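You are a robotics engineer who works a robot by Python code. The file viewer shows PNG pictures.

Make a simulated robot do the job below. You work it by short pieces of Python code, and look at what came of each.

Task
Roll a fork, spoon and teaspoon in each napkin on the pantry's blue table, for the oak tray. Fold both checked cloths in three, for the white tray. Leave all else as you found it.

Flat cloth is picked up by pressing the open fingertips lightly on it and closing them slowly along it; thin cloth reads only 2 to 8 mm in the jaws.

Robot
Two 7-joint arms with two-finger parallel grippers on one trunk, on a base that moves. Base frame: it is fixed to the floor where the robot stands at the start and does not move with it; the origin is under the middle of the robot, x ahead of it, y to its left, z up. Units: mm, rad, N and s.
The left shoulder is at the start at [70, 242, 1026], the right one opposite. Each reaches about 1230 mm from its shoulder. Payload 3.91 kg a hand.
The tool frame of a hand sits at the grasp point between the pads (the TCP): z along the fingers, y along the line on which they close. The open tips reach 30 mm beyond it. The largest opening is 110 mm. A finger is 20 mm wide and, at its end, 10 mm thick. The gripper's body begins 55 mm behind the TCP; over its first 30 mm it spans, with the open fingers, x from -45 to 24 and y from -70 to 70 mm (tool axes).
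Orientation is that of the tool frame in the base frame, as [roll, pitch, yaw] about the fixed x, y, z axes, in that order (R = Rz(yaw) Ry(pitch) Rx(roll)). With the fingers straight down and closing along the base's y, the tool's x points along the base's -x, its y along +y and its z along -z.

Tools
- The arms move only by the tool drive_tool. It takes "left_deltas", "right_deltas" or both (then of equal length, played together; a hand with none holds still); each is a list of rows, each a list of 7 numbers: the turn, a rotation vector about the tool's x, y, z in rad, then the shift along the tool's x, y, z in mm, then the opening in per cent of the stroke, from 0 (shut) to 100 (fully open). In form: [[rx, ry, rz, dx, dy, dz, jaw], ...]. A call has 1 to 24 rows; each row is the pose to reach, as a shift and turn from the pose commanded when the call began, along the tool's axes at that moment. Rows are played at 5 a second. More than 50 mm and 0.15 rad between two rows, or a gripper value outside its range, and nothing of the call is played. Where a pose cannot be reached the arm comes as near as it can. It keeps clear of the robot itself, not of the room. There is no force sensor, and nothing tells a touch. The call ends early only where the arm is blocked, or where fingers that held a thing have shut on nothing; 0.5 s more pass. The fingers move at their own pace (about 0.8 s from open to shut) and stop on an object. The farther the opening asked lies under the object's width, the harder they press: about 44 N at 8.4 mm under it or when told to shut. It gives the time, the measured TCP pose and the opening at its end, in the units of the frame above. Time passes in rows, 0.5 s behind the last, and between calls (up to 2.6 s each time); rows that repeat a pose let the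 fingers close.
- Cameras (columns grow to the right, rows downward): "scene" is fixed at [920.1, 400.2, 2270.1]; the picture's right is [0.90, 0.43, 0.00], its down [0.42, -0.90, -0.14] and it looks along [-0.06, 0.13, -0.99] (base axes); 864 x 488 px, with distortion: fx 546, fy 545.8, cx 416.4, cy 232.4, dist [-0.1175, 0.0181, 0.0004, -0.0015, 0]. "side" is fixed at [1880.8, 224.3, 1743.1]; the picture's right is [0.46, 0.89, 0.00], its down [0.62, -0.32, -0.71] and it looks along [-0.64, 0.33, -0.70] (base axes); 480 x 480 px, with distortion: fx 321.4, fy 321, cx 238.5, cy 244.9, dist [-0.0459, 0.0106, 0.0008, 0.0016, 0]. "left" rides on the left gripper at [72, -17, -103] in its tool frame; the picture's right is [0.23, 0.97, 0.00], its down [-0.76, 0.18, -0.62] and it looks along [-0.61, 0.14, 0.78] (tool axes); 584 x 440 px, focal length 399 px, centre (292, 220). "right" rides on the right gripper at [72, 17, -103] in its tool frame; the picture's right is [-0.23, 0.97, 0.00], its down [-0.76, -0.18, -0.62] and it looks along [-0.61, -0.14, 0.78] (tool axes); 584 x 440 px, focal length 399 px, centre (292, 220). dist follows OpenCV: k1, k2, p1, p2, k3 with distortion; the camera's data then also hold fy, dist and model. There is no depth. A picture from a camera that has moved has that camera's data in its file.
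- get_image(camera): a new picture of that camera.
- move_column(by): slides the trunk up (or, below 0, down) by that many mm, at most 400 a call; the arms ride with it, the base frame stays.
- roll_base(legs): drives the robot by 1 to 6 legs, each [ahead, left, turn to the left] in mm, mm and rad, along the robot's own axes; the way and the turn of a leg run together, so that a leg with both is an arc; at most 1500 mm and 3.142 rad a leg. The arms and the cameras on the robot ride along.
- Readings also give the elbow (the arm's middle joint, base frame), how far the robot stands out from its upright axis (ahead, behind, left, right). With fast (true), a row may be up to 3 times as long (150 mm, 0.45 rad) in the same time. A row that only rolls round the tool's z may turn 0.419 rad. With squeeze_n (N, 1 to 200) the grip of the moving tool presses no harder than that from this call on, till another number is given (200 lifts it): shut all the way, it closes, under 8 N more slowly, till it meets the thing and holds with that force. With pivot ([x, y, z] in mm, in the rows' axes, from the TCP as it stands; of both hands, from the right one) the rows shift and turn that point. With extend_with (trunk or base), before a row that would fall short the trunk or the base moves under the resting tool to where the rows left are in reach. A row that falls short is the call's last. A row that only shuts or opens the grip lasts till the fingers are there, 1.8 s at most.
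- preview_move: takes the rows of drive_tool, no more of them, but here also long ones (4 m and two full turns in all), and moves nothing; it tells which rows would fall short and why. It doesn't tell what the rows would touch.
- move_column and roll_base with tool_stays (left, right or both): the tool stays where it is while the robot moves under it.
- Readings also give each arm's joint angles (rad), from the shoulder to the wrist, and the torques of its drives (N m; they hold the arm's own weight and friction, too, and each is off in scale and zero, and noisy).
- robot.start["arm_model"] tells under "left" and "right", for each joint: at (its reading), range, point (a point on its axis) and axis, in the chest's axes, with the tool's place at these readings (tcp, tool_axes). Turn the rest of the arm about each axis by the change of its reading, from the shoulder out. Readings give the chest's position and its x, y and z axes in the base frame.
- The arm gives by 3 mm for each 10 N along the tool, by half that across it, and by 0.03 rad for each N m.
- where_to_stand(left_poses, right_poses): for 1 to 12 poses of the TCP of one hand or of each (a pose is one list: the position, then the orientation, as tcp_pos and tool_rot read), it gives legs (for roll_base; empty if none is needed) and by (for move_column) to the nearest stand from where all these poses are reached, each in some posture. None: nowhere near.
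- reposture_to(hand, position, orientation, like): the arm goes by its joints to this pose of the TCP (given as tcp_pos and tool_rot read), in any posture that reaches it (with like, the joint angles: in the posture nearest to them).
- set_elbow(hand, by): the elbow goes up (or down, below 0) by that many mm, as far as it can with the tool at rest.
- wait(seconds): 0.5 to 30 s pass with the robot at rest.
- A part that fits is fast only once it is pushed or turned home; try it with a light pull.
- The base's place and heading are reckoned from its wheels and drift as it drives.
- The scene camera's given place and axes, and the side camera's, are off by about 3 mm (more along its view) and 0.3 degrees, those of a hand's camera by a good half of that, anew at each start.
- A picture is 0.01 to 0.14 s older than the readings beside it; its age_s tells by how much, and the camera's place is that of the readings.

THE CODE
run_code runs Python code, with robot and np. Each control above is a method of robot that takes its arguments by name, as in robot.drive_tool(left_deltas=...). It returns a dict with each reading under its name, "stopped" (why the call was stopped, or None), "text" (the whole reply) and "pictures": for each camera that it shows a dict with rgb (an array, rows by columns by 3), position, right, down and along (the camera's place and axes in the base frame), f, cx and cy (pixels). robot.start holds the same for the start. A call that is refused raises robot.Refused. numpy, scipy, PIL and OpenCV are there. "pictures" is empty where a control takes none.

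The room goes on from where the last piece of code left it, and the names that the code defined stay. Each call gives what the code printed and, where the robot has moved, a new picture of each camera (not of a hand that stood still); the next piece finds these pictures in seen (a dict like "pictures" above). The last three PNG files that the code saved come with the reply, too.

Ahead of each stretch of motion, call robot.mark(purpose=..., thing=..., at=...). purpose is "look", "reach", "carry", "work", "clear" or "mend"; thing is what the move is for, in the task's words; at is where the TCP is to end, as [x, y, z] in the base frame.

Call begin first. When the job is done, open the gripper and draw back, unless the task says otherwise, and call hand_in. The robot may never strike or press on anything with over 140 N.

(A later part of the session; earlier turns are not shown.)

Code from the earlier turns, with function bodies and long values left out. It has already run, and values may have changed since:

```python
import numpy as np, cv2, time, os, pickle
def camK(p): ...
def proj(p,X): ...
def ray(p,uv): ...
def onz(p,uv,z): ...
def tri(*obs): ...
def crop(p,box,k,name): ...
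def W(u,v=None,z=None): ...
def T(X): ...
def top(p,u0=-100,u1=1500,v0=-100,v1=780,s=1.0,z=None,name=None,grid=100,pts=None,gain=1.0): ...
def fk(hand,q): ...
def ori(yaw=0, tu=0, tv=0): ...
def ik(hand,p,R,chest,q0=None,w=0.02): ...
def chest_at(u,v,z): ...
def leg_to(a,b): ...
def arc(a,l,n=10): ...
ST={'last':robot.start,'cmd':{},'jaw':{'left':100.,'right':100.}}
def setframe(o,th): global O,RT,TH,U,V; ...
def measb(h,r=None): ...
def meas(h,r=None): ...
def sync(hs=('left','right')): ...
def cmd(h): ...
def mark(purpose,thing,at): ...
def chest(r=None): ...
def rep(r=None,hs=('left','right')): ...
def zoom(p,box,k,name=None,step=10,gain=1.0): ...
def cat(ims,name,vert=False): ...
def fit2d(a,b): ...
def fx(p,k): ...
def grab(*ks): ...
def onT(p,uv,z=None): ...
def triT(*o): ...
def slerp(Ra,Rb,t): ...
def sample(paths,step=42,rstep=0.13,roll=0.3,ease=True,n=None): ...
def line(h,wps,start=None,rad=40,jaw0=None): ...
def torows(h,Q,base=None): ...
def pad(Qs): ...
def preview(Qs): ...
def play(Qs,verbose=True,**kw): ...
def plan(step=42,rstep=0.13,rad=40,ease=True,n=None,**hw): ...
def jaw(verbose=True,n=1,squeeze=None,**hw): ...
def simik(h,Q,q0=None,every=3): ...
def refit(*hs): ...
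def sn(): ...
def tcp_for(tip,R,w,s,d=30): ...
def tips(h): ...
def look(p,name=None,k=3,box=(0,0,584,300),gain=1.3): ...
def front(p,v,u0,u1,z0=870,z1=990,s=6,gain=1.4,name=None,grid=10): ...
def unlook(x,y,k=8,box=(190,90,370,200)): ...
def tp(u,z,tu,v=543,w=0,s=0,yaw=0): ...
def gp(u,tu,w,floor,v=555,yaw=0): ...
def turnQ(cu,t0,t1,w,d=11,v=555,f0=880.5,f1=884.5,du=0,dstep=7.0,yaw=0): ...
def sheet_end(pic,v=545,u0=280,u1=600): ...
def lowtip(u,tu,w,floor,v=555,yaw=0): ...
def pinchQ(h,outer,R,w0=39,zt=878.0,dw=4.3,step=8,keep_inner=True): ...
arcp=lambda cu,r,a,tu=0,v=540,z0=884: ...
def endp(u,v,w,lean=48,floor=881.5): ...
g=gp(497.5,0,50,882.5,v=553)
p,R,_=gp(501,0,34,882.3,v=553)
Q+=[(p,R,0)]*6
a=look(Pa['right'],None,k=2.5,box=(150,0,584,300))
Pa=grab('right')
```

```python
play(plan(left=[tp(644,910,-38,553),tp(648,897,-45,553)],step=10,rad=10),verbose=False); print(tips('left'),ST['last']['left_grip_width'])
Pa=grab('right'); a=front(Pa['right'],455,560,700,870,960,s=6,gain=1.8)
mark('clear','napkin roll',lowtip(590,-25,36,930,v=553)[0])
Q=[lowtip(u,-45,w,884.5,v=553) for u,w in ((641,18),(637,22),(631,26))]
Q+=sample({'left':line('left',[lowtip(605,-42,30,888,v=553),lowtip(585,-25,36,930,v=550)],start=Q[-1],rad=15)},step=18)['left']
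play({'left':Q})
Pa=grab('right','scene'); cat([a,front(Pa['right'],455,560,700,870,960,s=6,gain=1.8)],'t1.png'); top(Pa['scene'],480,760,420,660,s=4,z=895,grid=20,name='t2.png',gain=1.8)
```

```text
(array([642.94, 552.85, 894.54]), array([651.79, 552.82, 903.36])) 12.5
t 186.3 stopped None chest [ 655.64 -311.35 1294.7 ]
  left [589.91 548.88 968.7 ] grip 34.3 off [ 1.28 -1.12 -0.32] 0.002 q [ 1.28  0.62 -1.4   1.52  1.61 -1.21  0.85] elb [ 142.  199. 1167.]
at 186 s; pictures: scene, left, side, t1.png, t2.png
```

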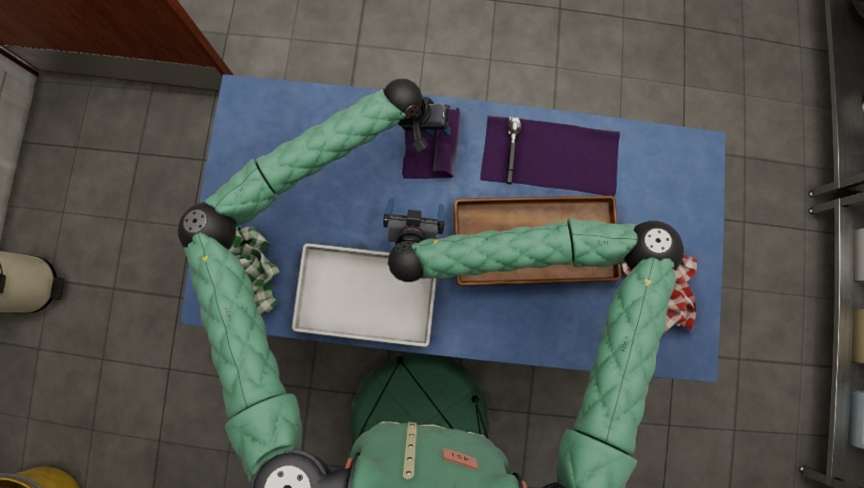

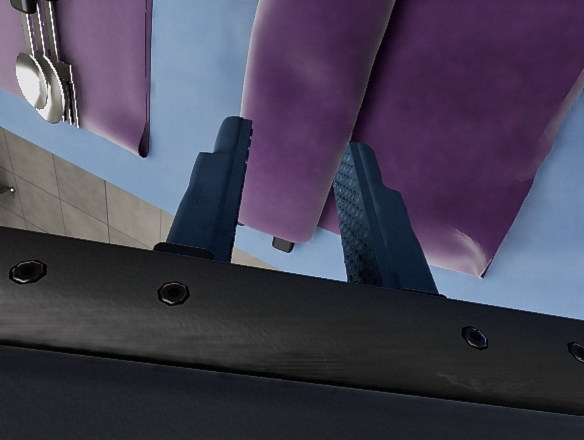

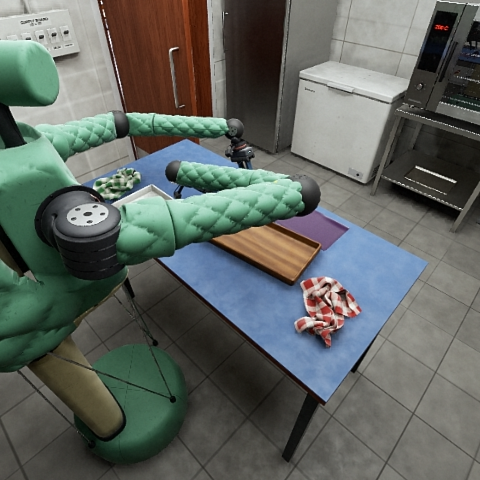

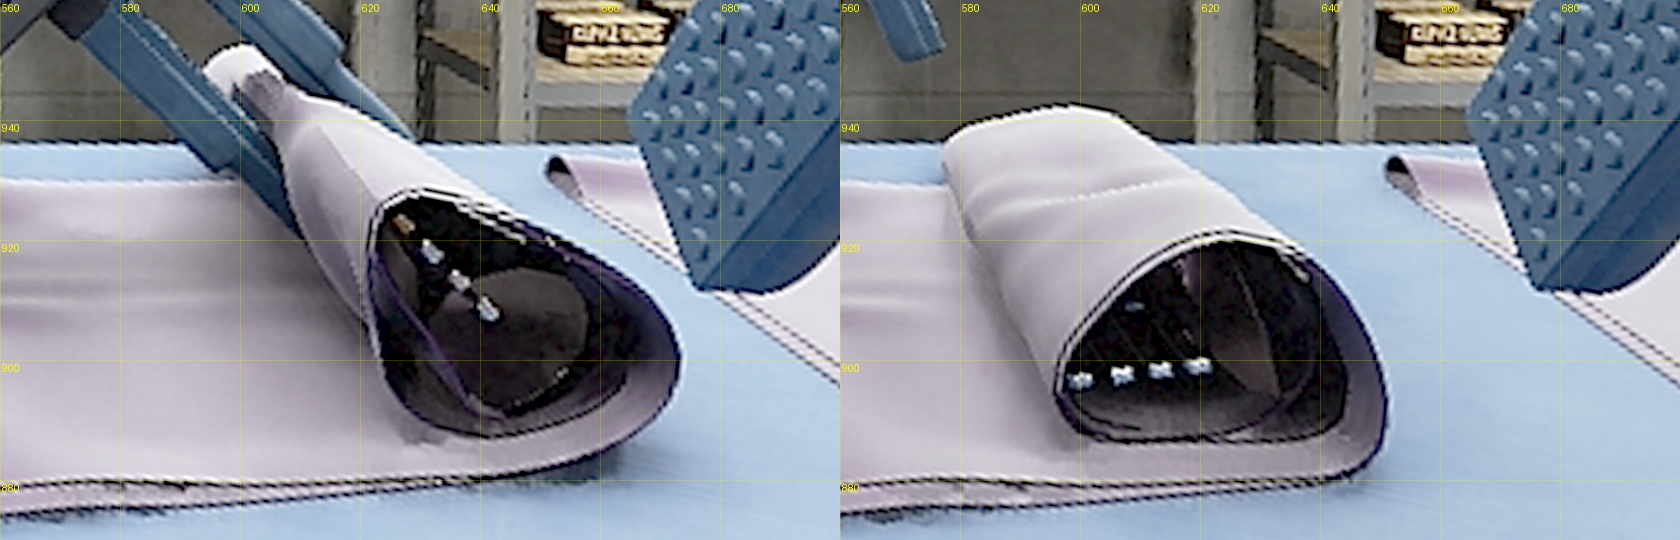

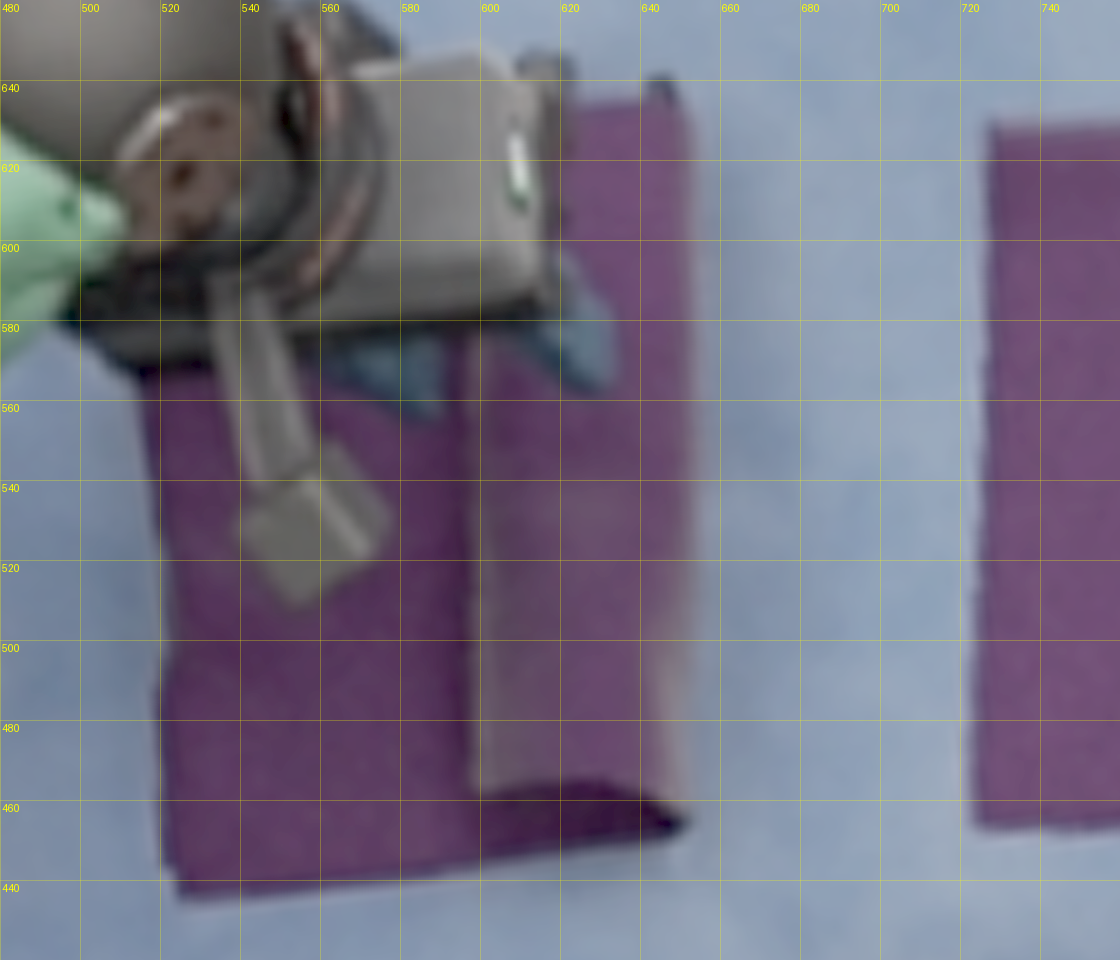

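```python
mark('work','napkin roll',tp(517,903,0,560)[0])
Q=plan(left=[(*tp(640,935,-5,560),24),(*tp(647,912,0,560),24),(*tp(640,903,0,560),24),(*tp(585,903,0,560),24)],step=14,rad=8)
r=play(Q); print(r['left_joint torques'])
Pa=grab('right'); front(Pa['right'],455,490,690,870,960,s=7,gain=1.8,name='t1.png')
```

```text
t 188.8 stopped None chest [ 655.97 -311.05 1294.5 ]
  left [585.63 559.13 932.8 ] grip 24.2 off [ 0.63 -0.87 -0.2 ] 0.004 q [ 1.39  0.5  -1.6   1.44  1.41 -1.43  0.97] elb [ 199.  238. 1205.]
[49.61, -0.45, 18.08, 2.99, 0.25, -0.04, -0.43]
at 189 s; pictures: scene, left, side, t1.png
```

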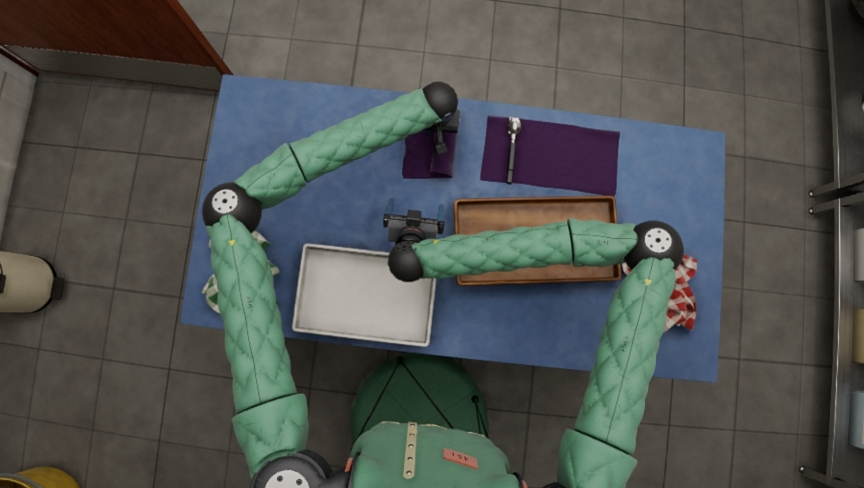

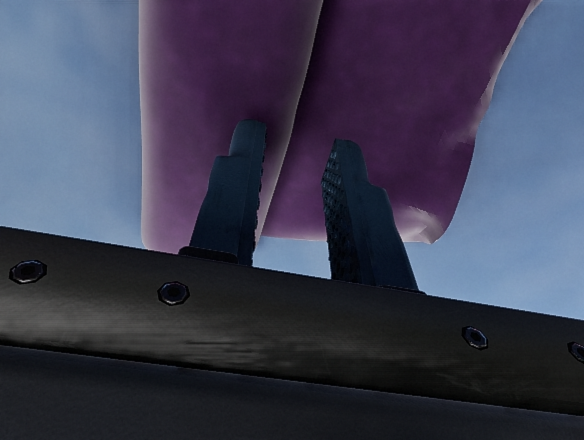

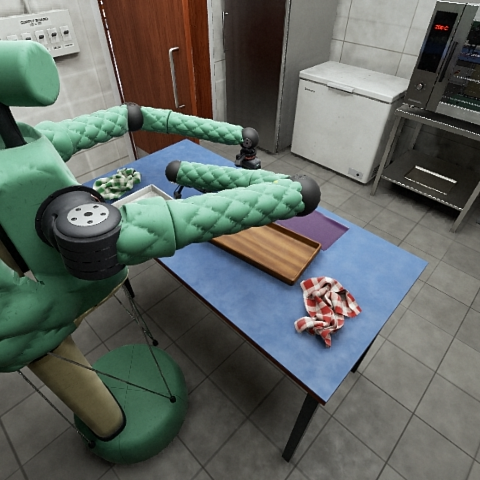

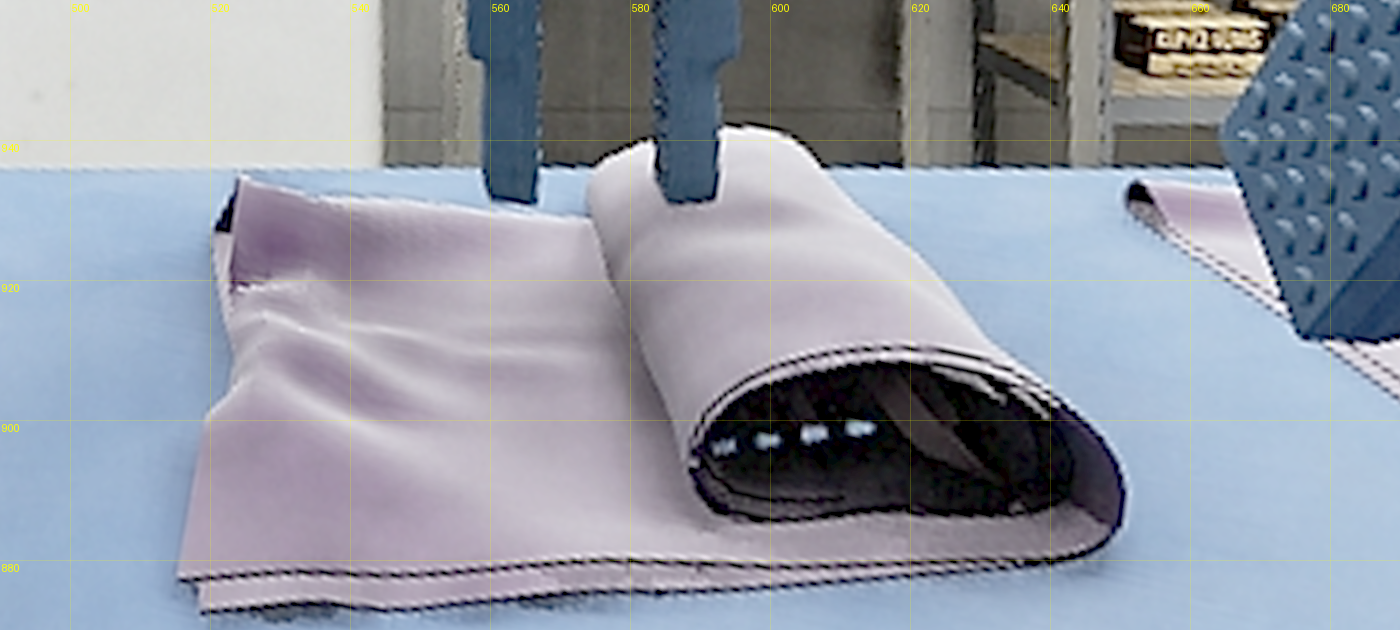

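```python
Q=plan(left=[(*tp(592,918,0,560),12),(*tp(636,918,0,560),0),(*tp(636,896,0,560),0)],step=14,rad=8)
r=play(Q); print(r['left_joint torques'])
r=play(plan(left=[(*tp(596,896,0,560),0)],step=10)); print(r['left_joint torques'])
Pa=grab('right'); front(Pa['right'],455,490,690,870,960,s=7,gain=1.8,name='t1.png')
```

```text
t 190.6 stopped None chest [ 656.45 -311.76 1294.1 ]
  left [636.6  559.83 928.6 ] grip 0.0 off [ 0.6  -0.17  2.6 ] 0.003 q [ 1.38  0.42 -1.6   1.4   1.41 -1.44  1.  ] elb [ 240.  253. 1199.]
[47.54, -1.23, 14.78, 2.19, 0.19, 0.26, -0.46]
t 193.2 stopped None chest [ 656.38 -311.1  1293.9 ]
  left [595.87 559.68 925.5 ] grip 0.0 off [-0.13 -0.32 -0.5 ] 0.003 q [ 1.37  0.48 -1.59  1.43  1.41 -1.44  0.97] elb [ 208.  240. 1197.]
[50.4, 0.98, 17.82, 2.26, 0.1, 0.0, -0.48]
at 194 s; pictures: scene, left, side, t1.png
```

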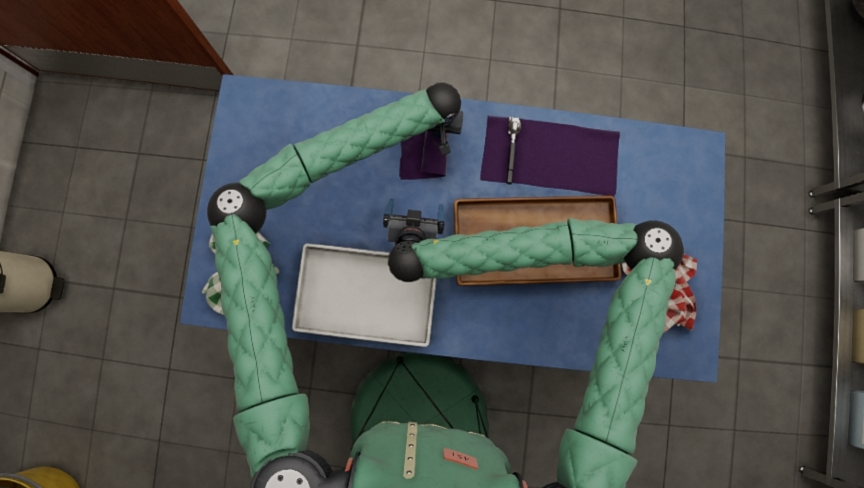

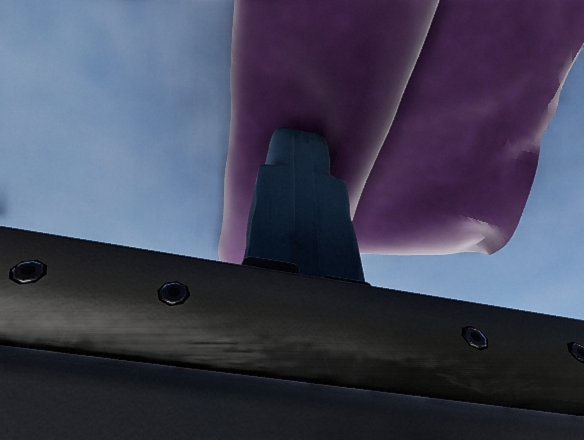

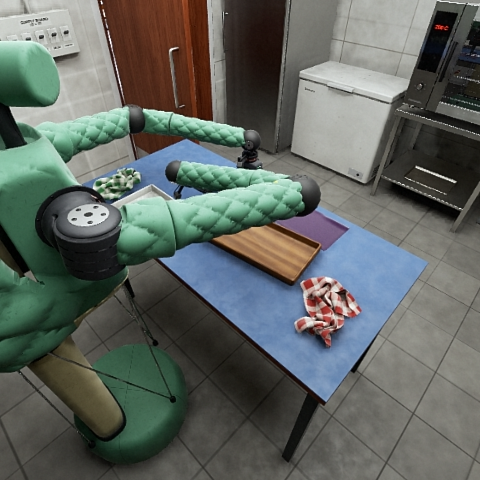

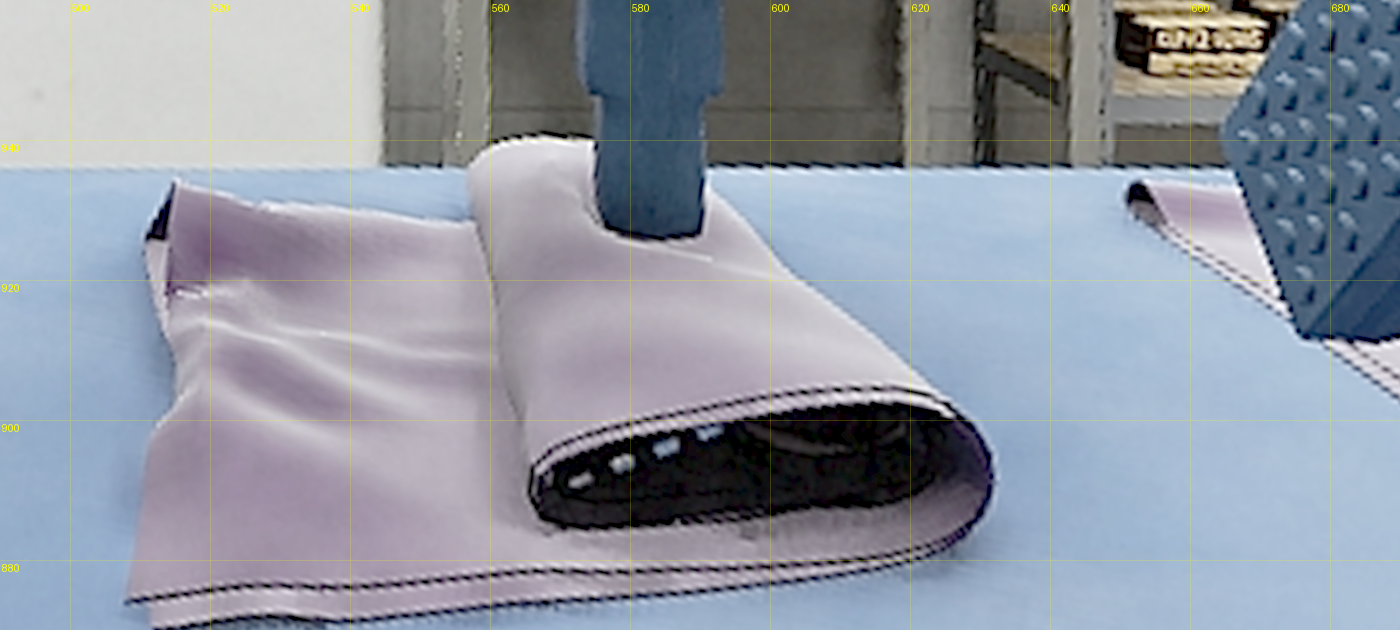

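```python
def tipover(h,cu,w0,sgn,v=553,yaw=0,floor=884.5,tilt=45,sq=18,shift=6,dbg=None):
    """grasp the roll at cu, lift it a little, lean toward sgn*u and set it down"""
    t0=-sgn*3
    g=gp(cu,t0,w0,880.6,v,yaw)
    Q=sample({h:line(h,[(g[0]+[0,0,48],g[1],w0),(g[0]+[0,0,25],g[1],w0),g],rad=15)},step=22)[h]
    Q+=[gp(cu,t0,w,880.6,v,yaw) for w in np.arange(w0-8,36,-8)]
    p,R,_=gp(cu,t0,26,881,v,yaw); Q+=[(p,R,0)]*6
    return Q
mark('reach','napkin roll',gp(594,3,76,880.6,553)[0])
Q0=plan(left=[(*tp(596,925,0,558),30)],step=20)['left']
g=gp(594,3,78,880.6,553)
Q=Q0+sample({'left':line('left',[(g[0]+[0,0,45],g[1],78),(g[0]+[0,0,25],g[1],78),g],start=Q0[-1],rad=10)},step=9)['left'][1::2]+[g]
Q+=[gp(594,3,w,880.6,553) for w in (69,60,51,43,36)]
p,R,_=gp(594,3,26,881,553); Q+=[(p,R,0)]*6
play({'left':Q},squeeze_n=18)
Pa=grab('right'); a=front(Pa['right'],455,520,660,870,960,s=6,gain=1.8)
mark('work','napkin roll',tp(612,899,-45,553)[0])
play(plan(left=[tp(597,905,-6,553),tp(606,912,-25,553),tp(612,900,-45,553)],step=10,rad=10))
Pa=grab('right'); cat([a,front(Pa['right'],455,520,660,870,960,s=6,gain=1.8)],'t1.png')
```

```text
STOPPED stopped in row 12 (left hand): the held thing left the tool; the commanded pose is now the measured one
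t 202.8 stopped stopped in row 12 (left hand): the held thing left the tool; the commanded pose is now the measured one chest [ 656.41 -311.   1294.1 ]
  left [595.63 552.19 911.4 ] grip 33.8 off [ 0.06 -0.81 -0.76] 0.008 q [ 1.38  0.47 -1.63  1.44  1.38 -1.45  1.  ] elb [ 214.  243. 1199.]
  right [562.77 334.84 975.4 ] grip 110.0 off [ 2.77 -0.16  0.4 ] 0.002 q [ 1.45  0.32 -1.82  2.09  0.54 -1.58  1.85] elb [1049.  256. 1220.]
Traceback (most recent call last):
  File "code55", line 16, in <module>
    play({'left':Q},squeeze_n=18)
    ~~~~^^^^^^^^^^^^^^^^^^^^^^^^^
RuntimeError: stopped in row 12 (left hand): the held thing left the tool; the commanded pose is now the measured one
at 203 s; pictures: scene, left, side
```

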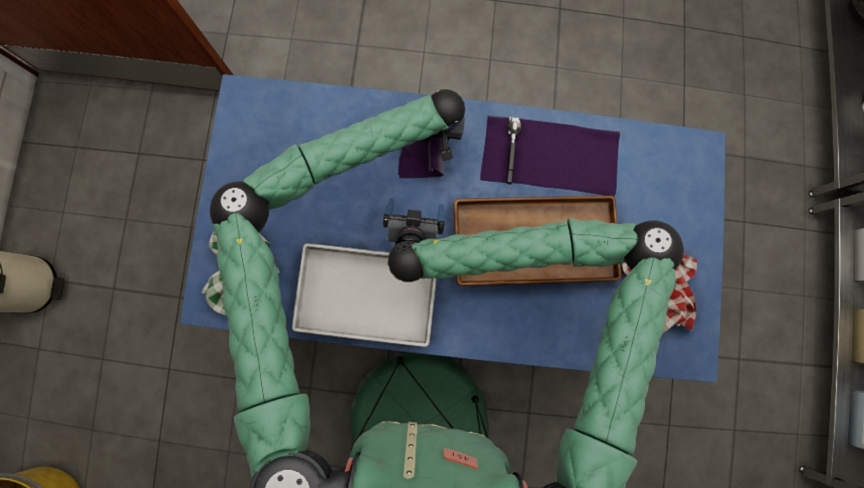

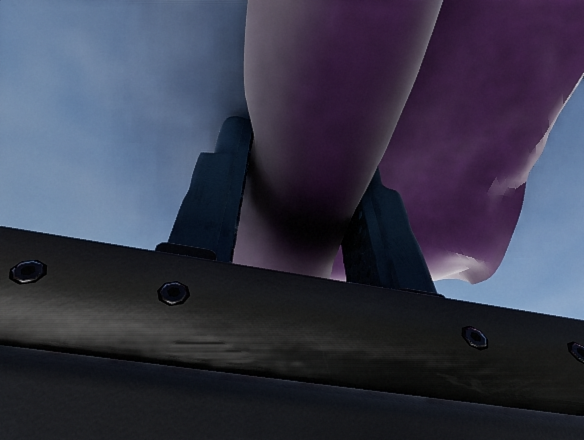

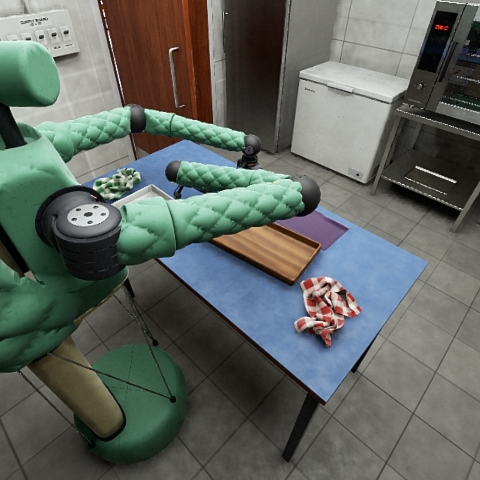

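```python
ST['smp']['left']=[]
p,R,_=gp(595,3,26,881,553)
play({'left':[(p,R,0)]*5},squeeze_n=18)
Pa=grab('right'); a=front(Pa['right'],455,520,660,870,960,s=6,gain=1.8)
mark('work','napkin roll',tp(612,899,-45,553)[0])
play(plan(left=[tp(597,905,-6,553),tp(606,912,-25,553),tp(612,901,-45,553)],step=10,rad=10))
Pa=grab('right'); cat([a,front(Pa['right'],455,520,660,870,960,s=6,gain=1.8)],'t1.png')
```

```text
t 204.0 stopped None chest [ 656.41 -311.   1294.1 ]
  left [596.48 553.04 912.5 ] grip 19.5 off [-0.09  0.04  0.34] 0.004 q [ 1.38  0.47 -1.63  1.43  1.38 -1.45  1.  ] elb [ 215.  243. 1199.]
t 206.3 stopped None chest [ 655.07 -311.46 1294.7 ]
  left [590.23 552.6  922.  ] grip 12.0 off [-0.55 -0.4  -0.21] 0.004 q [ 1.09  0.64 -1.25  1.46  1.81 -1.02  0.59] elb [ 131.  164. 1093.]
at 207 s; pictures: scene, left, side, t1.png
```

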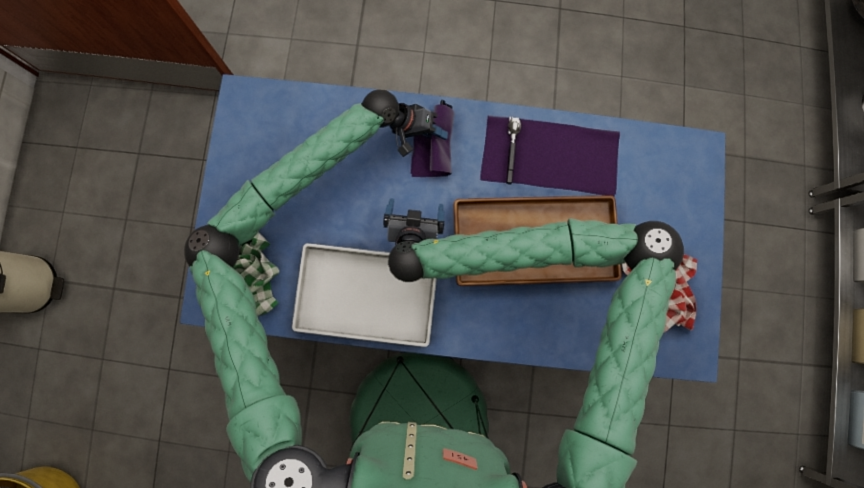

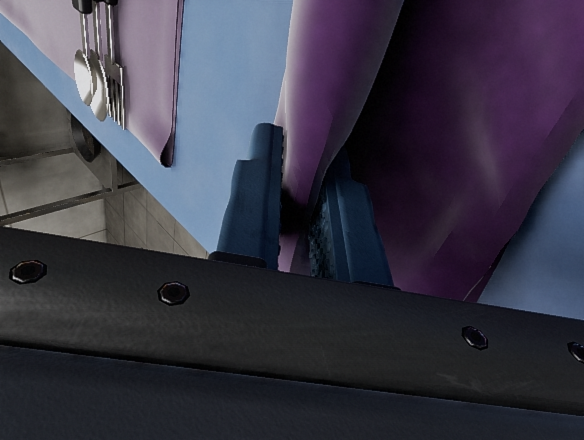

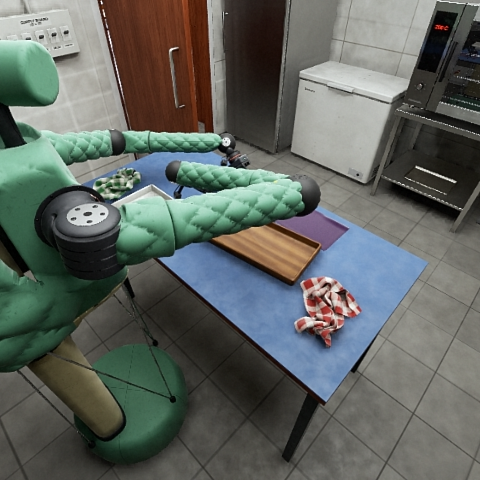

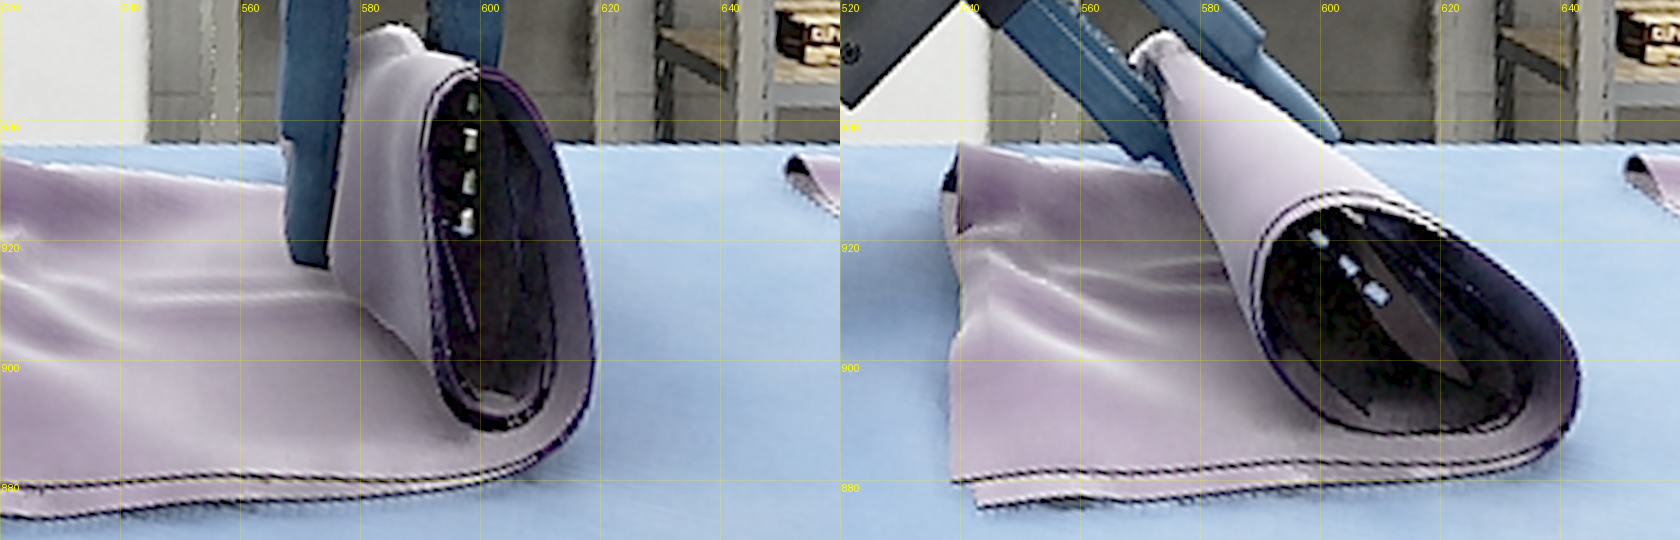

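```python
mark('clear','napkin roll',lowtip(560,-25,36,930,v=553)[0])
Q=[(*tp(610,897,-48,553),0)]+[lowtip(u,-48,w,884.5,v=553) for u,w in ((603,18),(598,22),(591,26))]
Q+=sample({'left':line('left',[lowtip(562,-42,30,889,v=553),lowtip(548,-22,44,935,v=550)],start=Q[-1],rad=15)},step=18)['left']
play({'left':Q}); refit('left')
Pa=grab('right','scene','left'); front(Pa['right'],455,520,660,870,960,s=7,gain=1.8,name='t1.png'); cat([top(Pa['scene'],480,700,420,670,s=3.5,z=895,grid=20,gain=1.8),top(Pa['left'],480,700,420,670,s=3.5,z=895,grid=20,gain=1.5)],'t2.png')
```

```text
t 208.8 stopped None chest [ 655.57 -311.54 1293.5 ]
  left [556.94 549.78 975.  ] grip 44.2 off [-0.22 -0.22  0.2 ] 0.006 q [ 1.3   0.65 -1.42  1.53  1.6  -1.26  0.84] elb [ 125.  192. 1180.]
at 209 s; pictures: scene, left, side, t1.png, t2.png
```

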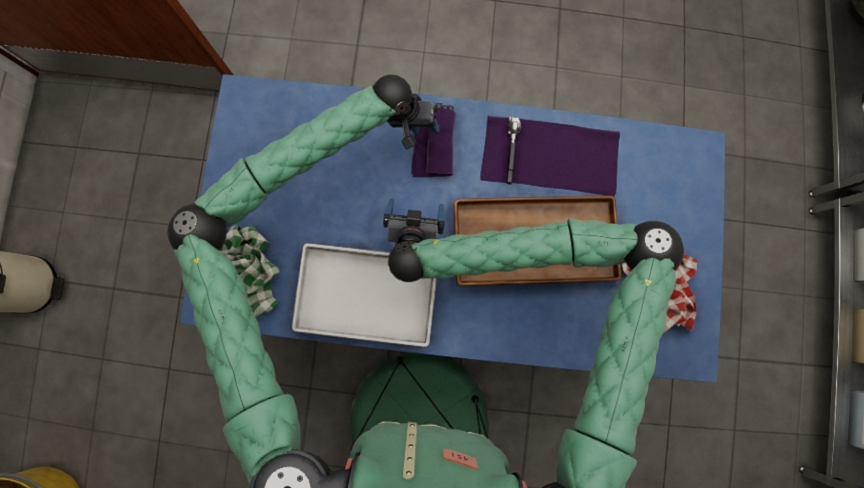

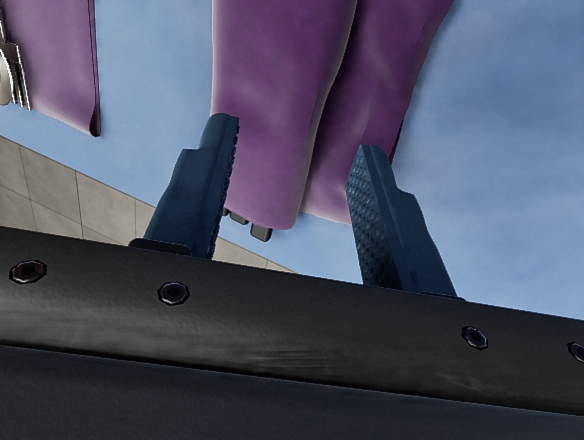

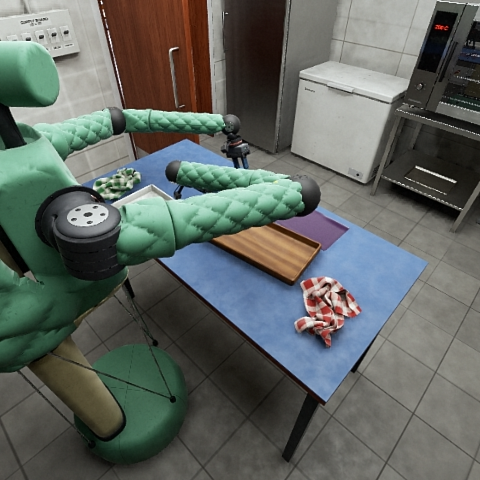

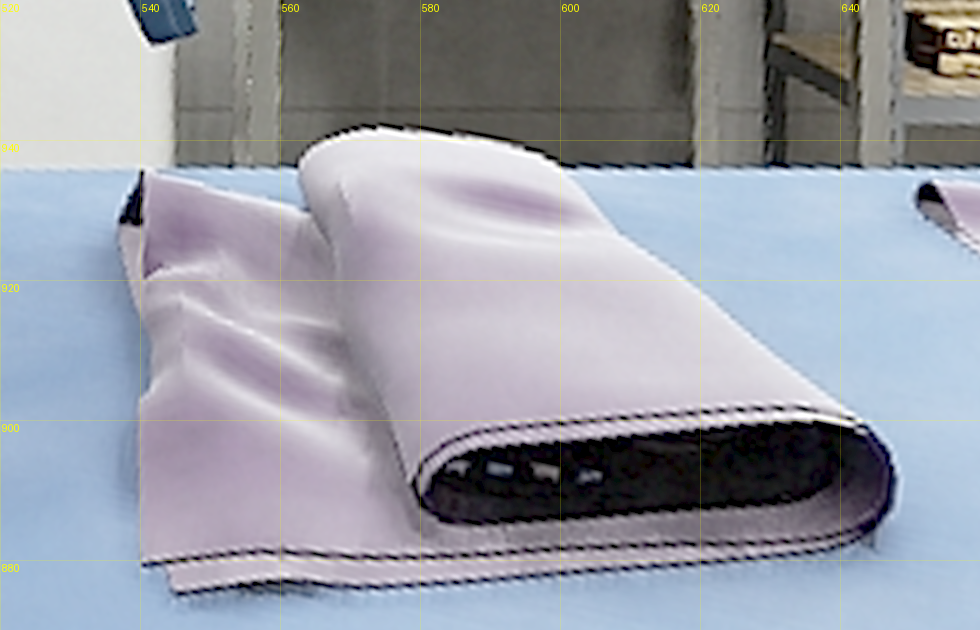

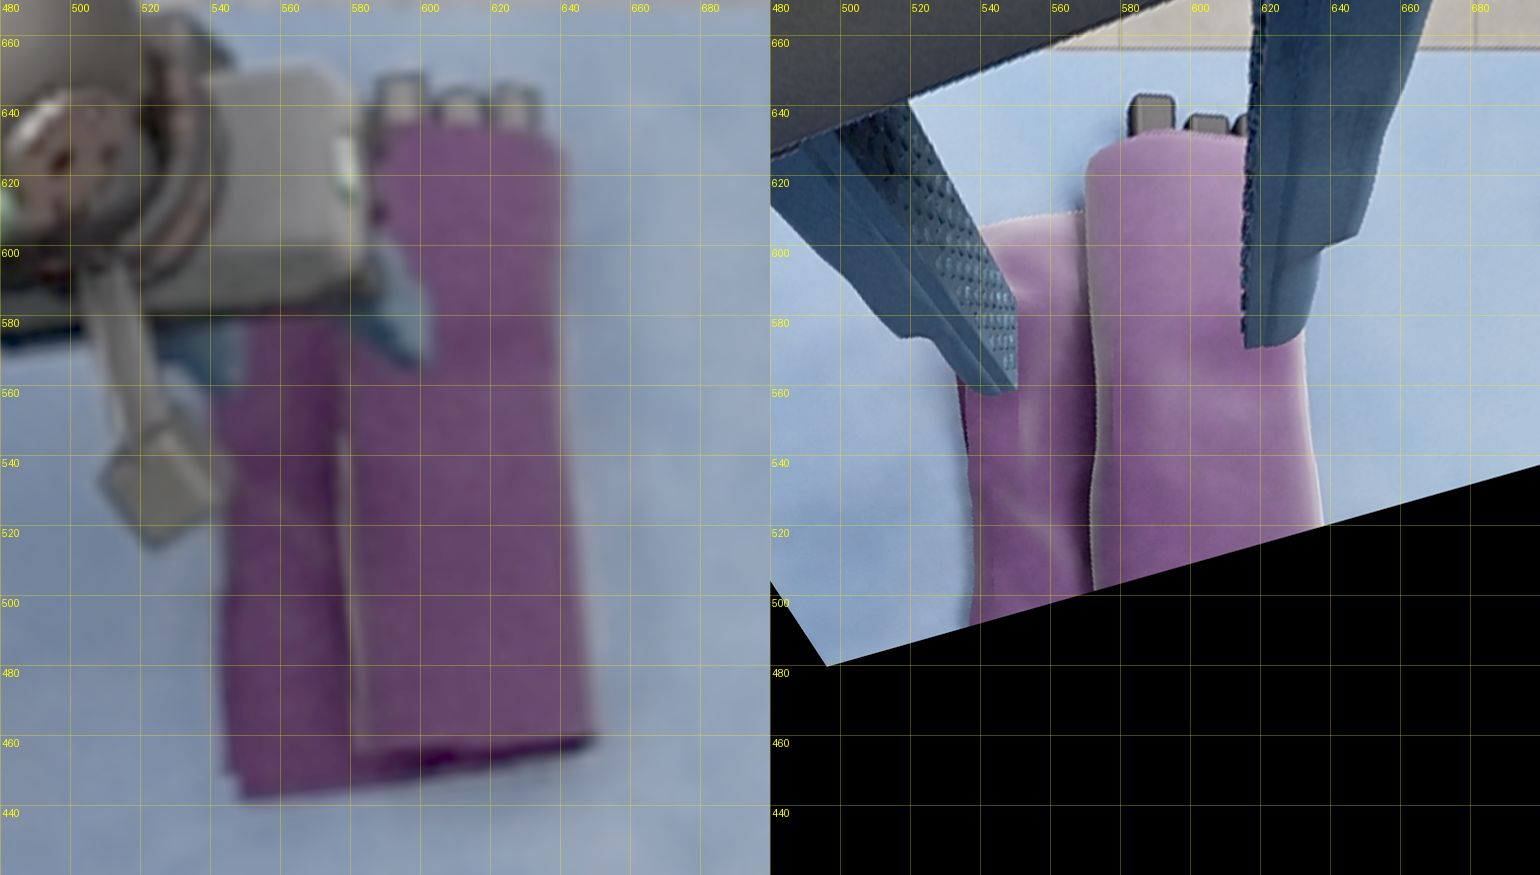

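```python
def rearp(u,w,tu=25,floor=880.4,v=565): return lowtip(u,tu,w,floor,v)
g=rearp(641,31)
mark('reach','napkin roll',g[0])
Q=plan(left=[(*tp(610,935,10,562),34),(g[0]-22*g[1][:,2],g[1],31),g],step=20,rad=12)['left']
Q+=[rearp(637,25),rearp(633,19)]
p,R,_=rearp(631,12); Q+=[(p,R,0)]*5
play({'left':Q},squeeze_n=15); print(tips('left'))
Pa=grab('right'); a=front(Pa['right'],455,520,670,870,960,s=6,gain=1.8)
mark('work','napkin roll',tp(522,900,-45,565)[0])
play(plan(left=[tp(618,915,12,565),tp(592,935,-8,565)],step=10,rad=12))
Pa=grab('right'); cat([a,front(Pa['right'],455,520,670,870,960,s=6,gain=1.8)],'t1.png')
```

```text
t 212.4 stopped None chest [ 657.82 -311.53 1294.1 ]
  left [640.07 564.83 916.7 ] grip 3.4 off [ 1.83 -0.17  2.35] 0.009 q [ 1.45  0.27 -1.77  1.28  1.29 -1.69  1.06] elb [ 321.  278. 1225.]
(array([625.76, 565.09, 890.28]), array([628.84, 565.08, 888.83]))
t 214.8 stopped None chest [ 655.49 -311.19 1295.  ]
  left [587.54 564.82 965.1 ] grip 3.4 off [-0.29 -0.18  0.39] 0.009 q [ 1.37  0.54 -1.51  1.46  1.47 -1.38  0.93] elb [ 182.  229. 1202.]
at 215 s; pictures: scene, left, side, t1.png
```

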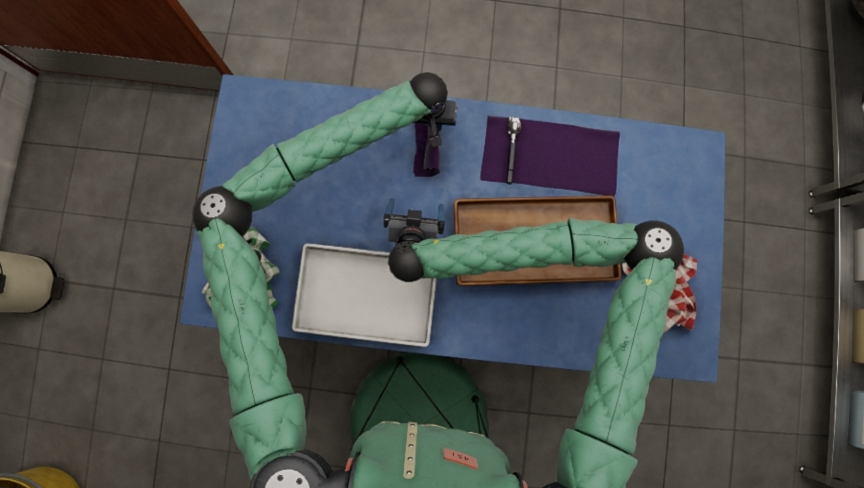

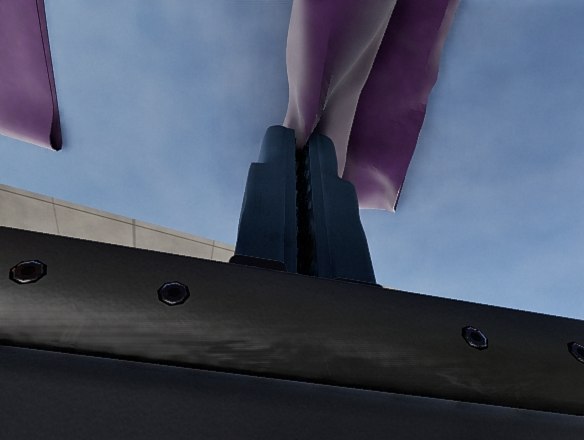

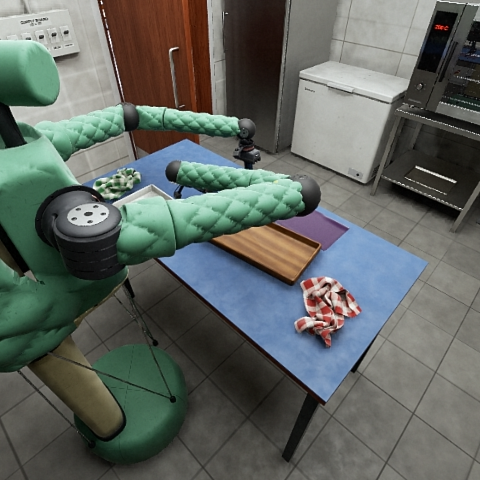

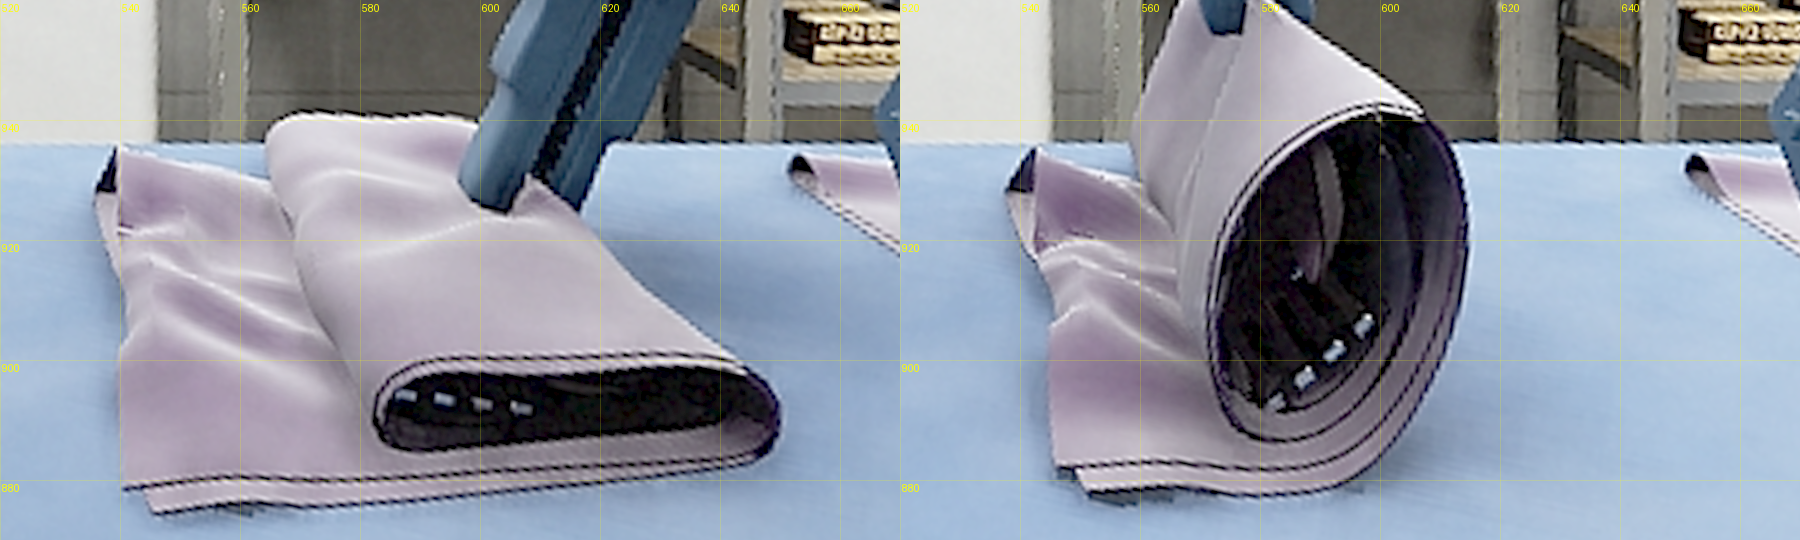

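```python
play(plan(left=[tp(562,934,-22,565),tp(535,920,-36,565),tp(522,905,-45,565)],step=10,rad=12),verbose=False)
Pa=grab('right'); a=front(Pa['right'],455,490,640,870,960,s=6,gain=1.8)
mark('clear','napkin roll',tp(505,945,-30,565)[0])
Q=[(*tp(521,905,-45,565),w) for w in (14,18)]
Q+=sample({'left':line('left',[(*tp(503,918,-42,565),20),(*tp(505,950,-25,562),34)],start=Q[-1],rad=12)},step=16)['left']
play({'left':Q}); refit('left')
Pa=grab('right','scene','left'); cat([a,front(Pa['right'],455,490,640,870,960,s=6,gain=1.8)],'t1.png'); cat([top(Pa['scene'],460,680,420,670,s=3.5,z=895,grid=20,gain=1.8),top(Pa['left'],460,680,420,670,s=3.5,z=895,grid=20,gain=1.5)],'t2.png')
```

```text
t 220.8 stopped None chest [ 654.9  -311.61 1294.8 ]
  left [491.58 561.71 977.2 ] grip 34.3 off [-0.74 -0.29  0.01] 0.008 q [ 1.26  0.73 -1.36  1.51  1.66 -1.25  0.71] elb [  91.  166. 1175.]
at 221 s; pictures: scene, left, side, t1.png, t2.png
```

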